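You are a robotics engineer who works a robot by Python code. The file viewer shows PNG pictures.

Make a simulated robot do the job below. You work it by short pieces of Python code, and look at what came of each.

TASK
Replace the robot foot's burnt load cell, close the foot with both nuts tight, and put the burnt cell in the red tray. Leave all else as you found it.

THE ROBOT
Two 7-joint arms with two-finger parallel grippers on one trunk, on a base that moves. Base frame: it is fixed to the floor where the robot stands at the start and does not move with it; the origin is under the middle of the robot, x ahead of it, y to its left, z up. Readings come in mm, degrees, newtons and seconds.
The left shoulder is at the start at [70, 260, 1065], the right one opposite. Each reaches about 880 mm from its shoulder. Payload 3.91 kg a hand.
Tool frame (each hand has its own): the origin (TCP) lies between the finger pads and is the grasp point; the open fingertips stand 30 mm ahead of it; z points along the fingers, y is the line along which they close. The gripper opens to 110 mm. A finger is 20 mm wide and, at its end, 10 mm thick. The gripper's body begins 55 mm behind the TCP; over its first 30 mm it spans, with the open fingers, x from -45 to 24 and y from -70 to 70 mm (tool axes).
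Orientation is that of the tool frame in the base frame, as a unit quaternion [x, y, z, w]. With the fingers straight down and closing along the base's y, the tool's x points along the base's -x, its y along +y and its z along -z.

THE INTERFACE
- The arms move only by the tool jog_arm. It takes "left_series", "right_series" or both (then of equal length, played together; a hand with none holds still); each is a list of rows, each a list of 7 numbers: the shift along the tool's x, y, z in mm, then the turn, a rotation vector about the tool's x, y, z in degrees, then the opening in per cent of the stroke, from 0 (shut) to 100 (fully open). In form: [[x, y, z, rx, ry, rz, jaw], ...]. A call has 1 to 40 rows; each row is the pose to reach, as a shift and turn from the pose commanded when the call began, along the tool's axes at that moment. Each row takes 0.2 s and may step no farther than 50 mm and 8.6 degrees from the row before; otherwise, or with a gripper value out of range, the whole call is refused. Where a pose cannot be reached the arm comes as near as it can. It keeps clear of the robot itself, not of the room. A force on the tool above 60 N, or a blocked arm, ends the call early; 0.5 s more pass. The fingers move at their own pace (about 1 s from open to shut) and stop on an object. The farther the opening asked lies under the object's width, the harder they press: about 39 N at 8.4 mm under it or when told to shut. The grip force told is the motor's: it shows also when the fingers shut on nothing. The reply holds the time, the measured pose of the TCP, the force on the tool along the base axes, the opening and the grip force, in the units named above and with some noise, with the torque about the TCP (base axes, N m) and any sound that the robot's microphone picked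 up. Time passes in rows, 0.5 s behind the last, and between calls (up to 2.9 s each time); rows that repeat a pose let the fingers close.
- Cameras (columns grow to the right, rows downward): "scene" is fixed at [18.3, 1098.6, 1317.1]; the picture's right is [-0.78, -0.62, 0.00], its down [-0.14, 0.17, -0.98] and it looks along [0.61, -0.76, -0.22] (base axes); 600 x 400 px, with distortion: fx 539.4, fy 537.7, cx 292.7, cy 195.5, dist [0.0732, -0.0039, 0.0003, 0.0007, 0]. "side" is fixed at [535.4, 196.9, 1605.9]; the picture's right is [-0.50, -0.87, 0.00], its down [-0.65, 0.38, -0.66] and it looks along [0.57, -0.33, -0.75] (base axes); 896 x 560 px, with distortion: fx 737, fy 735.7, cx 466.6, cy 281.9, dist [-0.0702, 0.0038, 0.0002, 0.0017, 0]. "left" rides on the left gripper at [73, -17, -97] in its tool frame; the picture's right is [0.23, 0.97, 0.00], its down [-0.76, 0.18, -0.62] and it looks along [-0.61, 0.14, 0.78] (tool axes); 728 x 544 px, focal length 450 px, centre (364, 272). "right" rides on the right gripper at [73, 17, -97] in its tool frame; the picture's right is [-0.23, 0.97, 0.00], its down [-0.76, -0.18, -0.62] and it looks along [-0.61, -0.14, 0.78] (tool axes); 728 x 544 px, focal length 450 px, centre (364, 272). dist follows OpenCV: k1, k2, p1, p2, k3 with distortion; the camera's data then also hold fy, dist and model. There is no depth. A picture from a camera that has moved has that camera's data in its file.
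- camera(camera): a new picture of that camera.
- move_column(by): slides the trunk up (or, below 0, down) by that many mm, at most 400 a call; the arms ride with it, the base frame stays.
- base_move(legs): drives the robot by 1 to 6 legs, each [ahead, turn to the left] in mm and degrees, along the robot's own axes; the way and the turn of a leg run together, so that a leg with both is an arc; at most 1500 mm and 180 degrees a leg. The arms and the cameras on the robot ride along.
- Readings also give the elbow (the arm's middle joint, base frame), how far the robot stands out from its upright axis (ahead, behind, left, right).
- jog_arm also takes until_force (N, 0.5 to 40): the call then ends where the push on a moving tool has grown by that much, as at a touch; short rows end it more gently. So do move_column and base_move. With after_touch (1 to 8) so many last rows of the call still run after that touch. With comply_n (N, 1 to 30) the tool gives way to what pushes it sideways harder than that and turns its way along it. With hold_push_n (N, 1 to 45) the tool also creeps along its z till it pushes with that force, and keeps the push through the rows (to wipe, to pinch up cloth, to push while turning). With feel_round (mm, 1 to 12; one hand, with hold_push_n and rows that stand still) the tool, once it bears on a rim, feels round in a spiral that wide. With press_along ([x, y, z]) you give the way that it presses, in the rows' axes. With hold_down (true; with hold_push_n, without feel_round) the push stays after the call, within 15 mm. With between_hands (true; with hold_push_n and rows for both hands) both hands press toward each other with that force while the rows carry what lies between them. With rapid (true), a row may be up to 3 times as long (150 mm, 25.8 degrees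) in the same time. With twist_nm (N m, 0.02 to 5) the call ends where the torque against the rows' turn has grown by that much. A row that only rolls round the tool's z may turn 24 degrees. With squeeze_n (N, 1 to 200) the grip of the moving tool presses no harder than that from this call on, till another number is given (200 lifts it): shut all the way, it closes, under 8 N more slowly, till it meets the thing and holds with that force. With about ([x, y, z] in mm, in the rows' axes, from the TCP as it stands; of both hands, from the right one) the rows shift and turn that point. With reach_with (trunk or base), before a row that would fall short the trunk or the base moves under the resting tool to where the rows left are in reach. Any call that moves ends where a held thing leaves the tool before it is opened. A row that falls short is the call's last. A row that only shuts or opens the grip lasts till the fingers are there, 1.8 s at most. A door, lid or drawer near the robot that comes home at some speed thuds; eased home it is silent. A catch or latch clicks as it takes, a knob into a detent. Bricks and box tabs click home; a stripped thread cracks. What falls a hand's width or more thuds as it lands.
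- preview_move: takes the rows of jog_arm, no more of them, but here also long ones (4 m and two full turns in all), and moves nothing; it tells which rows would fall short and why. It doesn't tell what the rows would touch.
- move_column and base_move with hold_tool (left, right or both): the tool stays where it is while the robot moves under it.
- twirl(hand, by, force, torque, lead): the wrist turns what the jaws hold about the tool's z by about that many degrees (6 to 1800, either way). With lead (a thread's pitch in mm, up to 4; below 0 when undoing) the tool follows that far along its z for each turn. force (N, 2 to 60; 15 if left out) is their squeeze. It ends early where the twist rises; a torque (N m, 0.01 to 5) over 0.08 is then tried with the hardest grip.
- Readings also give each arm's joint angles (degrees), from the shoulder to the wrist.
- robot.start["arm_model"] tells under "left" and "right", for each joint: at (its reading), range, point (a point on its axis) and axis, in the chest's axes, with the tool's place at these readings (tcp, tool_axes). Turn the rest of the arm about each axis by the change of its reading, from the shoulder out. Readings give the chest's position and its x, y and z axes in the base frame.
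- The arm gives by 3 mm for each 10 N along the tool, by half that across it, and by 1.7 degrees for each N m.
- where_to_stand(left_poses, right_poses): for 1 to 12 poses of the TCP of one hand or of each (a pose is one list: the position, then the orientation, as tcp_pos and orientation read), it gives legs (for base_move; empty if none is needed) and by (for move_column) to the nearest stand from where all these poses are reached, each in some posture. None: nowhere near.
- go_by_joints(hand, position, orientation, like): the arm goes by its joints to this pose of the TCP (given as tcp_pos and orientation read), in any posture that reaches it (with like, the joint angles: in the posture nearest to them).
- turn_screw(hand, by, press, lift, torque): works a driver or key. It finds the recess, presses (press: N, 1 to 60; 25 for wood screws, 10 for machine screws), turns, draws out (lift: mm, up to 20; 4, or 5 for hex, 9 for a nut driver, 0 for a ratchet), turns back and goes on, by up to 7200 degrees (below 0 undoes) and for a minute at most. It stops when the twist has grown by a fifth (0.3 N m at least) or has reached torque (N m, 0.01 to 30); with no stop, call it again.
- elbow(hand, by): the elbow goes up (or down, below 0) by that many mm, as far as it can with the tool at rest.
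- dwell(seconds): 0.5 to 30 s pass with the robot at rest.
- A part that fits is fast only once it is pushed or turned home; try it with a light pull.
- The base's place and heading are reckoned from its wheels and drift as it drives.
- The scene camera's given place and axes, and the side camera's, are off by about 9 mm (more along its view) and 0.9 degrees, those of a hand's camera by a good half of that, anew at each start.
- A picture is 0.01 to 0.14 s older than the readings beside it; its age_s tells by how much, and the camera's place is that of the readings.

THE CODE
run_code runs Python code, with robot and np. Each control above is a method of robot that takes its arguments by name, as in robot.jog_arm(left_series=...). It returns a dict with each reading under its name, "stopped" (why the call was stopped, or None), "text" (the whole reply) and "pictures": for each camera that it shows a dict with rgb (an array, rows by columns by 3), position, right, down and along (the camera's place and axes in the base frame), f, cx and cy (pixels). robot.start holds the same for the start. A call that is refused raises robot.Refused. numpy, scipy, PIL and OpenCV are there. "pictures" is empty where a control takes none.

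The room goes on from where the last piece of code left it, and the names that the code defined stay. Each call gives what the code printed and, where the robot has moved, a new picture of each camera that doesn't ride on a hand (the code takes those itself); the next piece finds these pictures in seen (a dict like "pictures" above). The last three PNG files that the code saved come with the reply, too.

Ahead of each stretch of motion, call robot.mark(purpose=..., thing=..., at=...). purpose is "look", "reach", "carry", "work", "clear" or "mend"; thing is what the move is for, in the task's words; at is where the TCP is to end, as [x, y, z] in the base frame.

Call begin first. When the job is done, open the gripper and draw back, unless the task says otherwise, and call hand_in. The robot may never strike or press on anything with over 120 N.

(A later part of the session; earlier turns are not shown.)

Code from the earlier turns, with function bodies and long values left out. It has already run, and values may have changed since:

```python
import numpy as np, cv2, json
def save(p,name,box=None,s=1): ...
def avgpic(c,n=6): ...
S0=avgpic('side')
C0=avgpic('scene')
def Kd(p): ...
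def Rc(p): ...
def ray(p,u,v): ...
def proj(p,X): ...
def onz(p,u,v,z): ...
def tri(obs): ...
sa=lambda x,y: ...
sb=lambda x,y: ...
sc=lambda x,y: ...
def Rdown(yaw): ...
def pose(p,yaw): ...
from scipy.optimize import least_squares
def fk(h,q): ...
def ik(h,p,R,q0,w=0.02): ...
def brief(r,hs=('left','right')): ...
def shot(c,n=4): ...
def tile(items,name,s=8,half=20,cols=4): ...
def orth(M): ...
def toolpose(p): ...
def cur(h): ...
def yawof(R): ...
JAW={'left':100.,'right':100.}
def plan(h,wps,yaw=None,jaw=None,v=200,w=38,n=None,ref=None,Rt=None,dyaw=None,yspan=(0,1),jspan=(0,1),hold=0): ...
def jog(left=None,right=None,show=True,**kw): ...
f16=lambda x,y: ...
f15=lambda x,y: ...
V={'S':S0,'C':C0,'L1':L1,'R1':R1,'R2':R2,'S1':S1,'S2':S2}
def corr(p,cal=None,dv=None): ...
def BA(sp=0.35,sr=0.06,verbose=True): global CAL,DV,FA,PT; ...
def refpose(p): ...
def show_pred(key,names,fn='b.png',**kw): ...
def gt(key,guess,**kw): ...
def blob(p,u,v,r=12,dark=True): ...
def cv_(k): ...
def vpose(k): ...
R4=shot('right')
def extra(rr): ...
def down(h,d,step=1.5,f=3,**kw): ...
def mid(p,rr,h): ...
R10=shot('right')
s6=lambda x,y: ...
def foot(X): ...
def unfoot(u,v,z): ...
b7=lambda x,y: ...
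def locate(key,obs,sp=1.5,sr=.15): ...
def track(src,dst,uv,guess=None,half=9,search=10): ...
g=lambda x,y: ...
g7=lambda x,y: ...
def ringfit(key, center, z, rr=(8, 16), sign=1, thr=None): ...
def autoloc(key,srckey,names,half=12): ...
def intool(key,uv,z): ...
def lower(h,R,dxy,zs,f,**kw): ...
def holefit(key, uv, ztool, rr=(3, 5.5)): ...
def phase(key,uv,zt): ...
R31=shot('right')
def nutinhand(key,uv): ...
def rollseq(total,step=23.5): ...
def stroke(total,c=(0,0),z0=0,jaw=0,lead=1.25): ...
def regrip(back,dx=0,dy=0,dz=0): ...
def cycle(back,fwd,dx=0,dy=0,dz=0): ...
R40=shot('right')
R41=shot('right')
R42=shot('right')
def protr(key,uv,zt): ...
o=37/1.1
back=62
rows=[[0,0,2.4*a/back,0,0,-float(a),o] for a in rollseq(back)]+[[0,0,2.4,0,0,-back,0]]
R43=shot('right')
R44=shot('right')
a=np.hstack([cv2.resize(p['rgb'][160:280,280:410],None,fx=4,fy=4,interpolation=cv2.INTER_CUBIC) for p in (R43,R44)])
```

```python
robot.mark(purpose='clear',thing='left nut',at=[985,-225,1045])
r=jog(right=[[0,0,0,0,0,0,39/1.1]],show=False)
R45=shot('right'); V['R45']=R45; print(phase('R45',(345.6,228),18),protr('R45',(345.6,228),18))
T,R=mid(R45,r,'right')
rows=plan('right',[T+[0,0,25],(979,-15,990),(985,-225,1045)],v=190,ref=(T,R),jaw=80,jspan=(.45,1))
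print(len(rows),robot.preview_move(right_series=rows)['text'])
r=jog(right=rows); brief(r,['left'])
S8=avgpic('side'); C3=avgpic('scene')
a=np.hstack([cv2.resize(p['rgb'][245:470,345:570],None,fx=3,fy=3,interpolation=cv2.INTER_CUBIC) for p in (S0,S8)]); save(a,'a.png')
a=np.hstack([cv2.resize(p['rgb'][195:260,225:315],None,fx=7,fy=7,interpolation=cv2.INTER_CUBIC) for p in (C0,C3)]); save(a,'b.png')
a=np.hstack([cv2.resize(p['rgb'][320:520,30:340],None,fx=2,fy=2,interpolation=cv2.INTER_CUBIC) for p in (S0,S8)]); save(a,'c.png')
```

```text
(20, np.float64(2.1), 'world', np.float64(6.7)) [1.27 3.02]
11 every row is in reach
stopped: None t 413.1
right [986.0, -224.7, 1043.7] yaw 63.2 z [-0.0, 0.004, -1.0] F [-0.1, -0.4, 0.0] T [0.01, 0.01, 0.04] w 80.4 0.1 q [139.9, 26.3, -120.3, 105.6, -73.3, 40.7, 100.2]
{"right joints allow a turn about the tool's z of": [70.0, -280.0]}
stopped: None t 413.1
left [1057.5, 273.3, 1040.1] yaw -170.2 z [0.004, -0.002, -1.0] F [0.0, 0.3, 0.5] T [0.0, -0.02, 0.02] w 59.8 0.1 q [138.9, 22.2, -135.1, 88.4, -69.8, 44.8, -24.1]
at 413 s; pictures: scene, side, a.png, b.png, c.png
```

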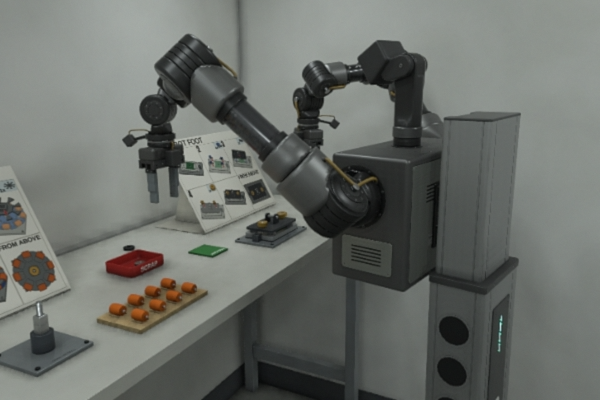

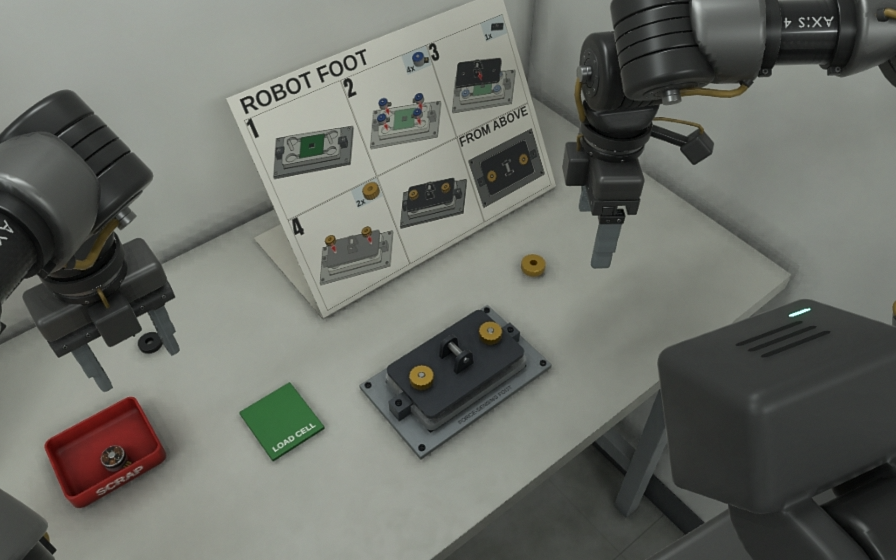

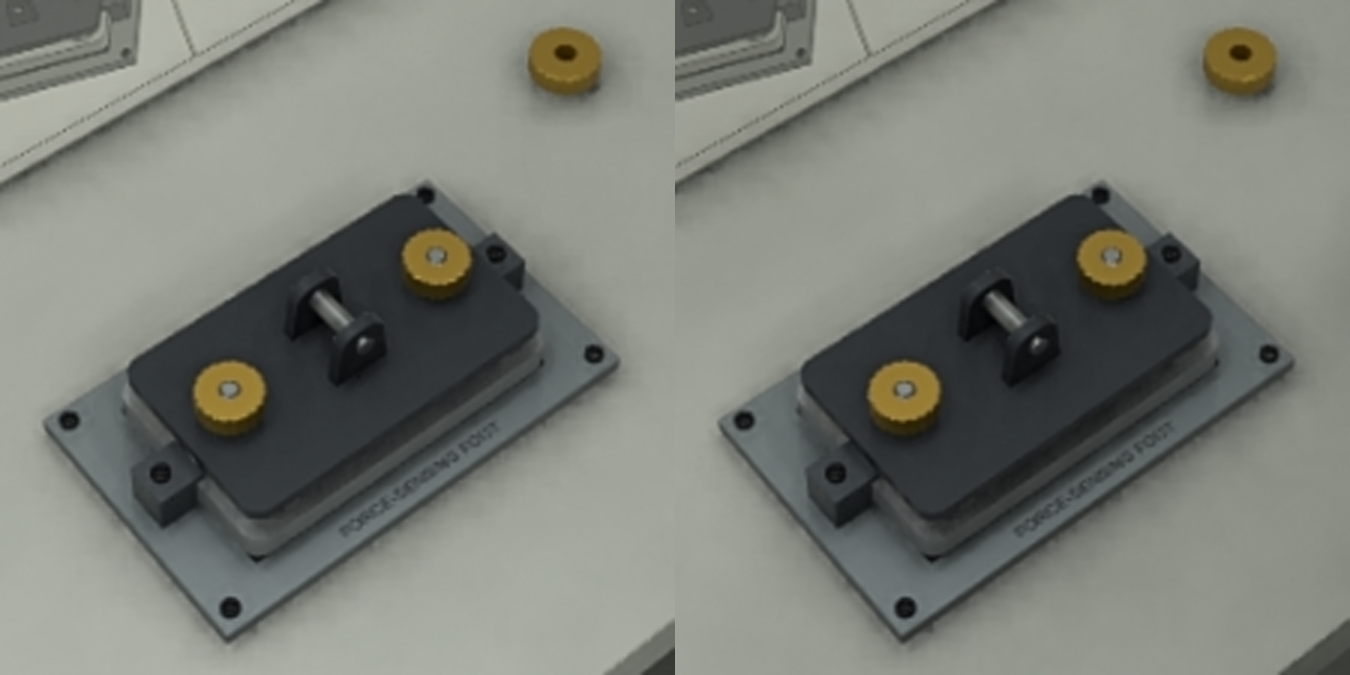

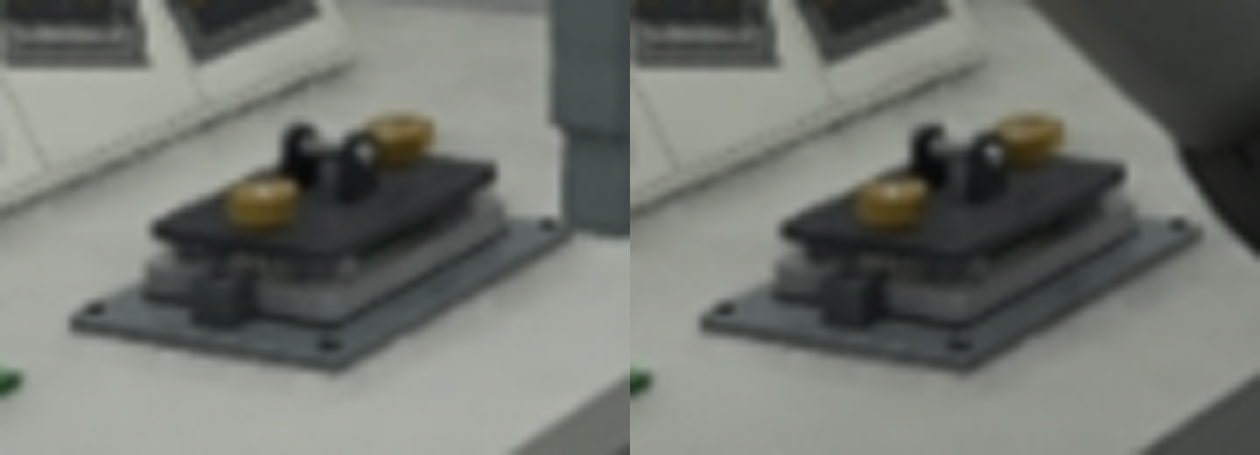

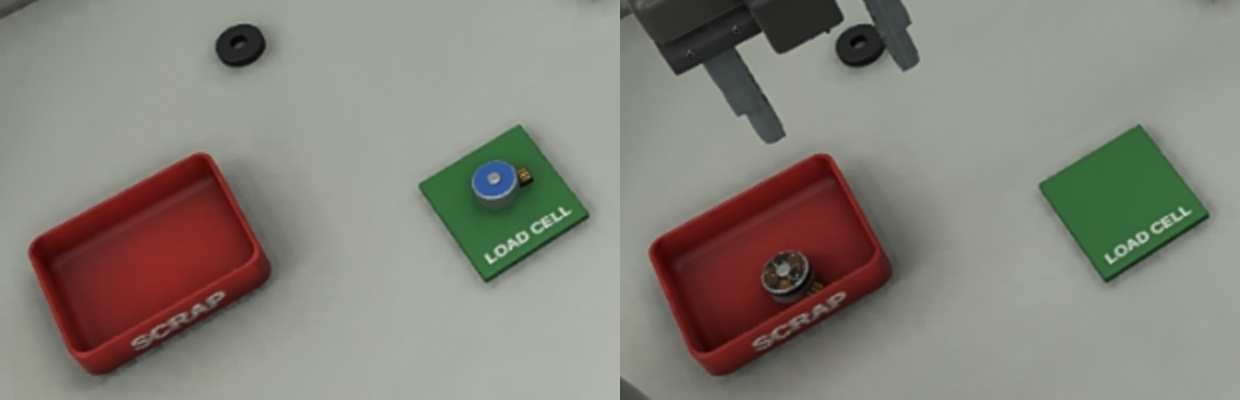

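Request:
hand_in()

```text
Handed in.
```

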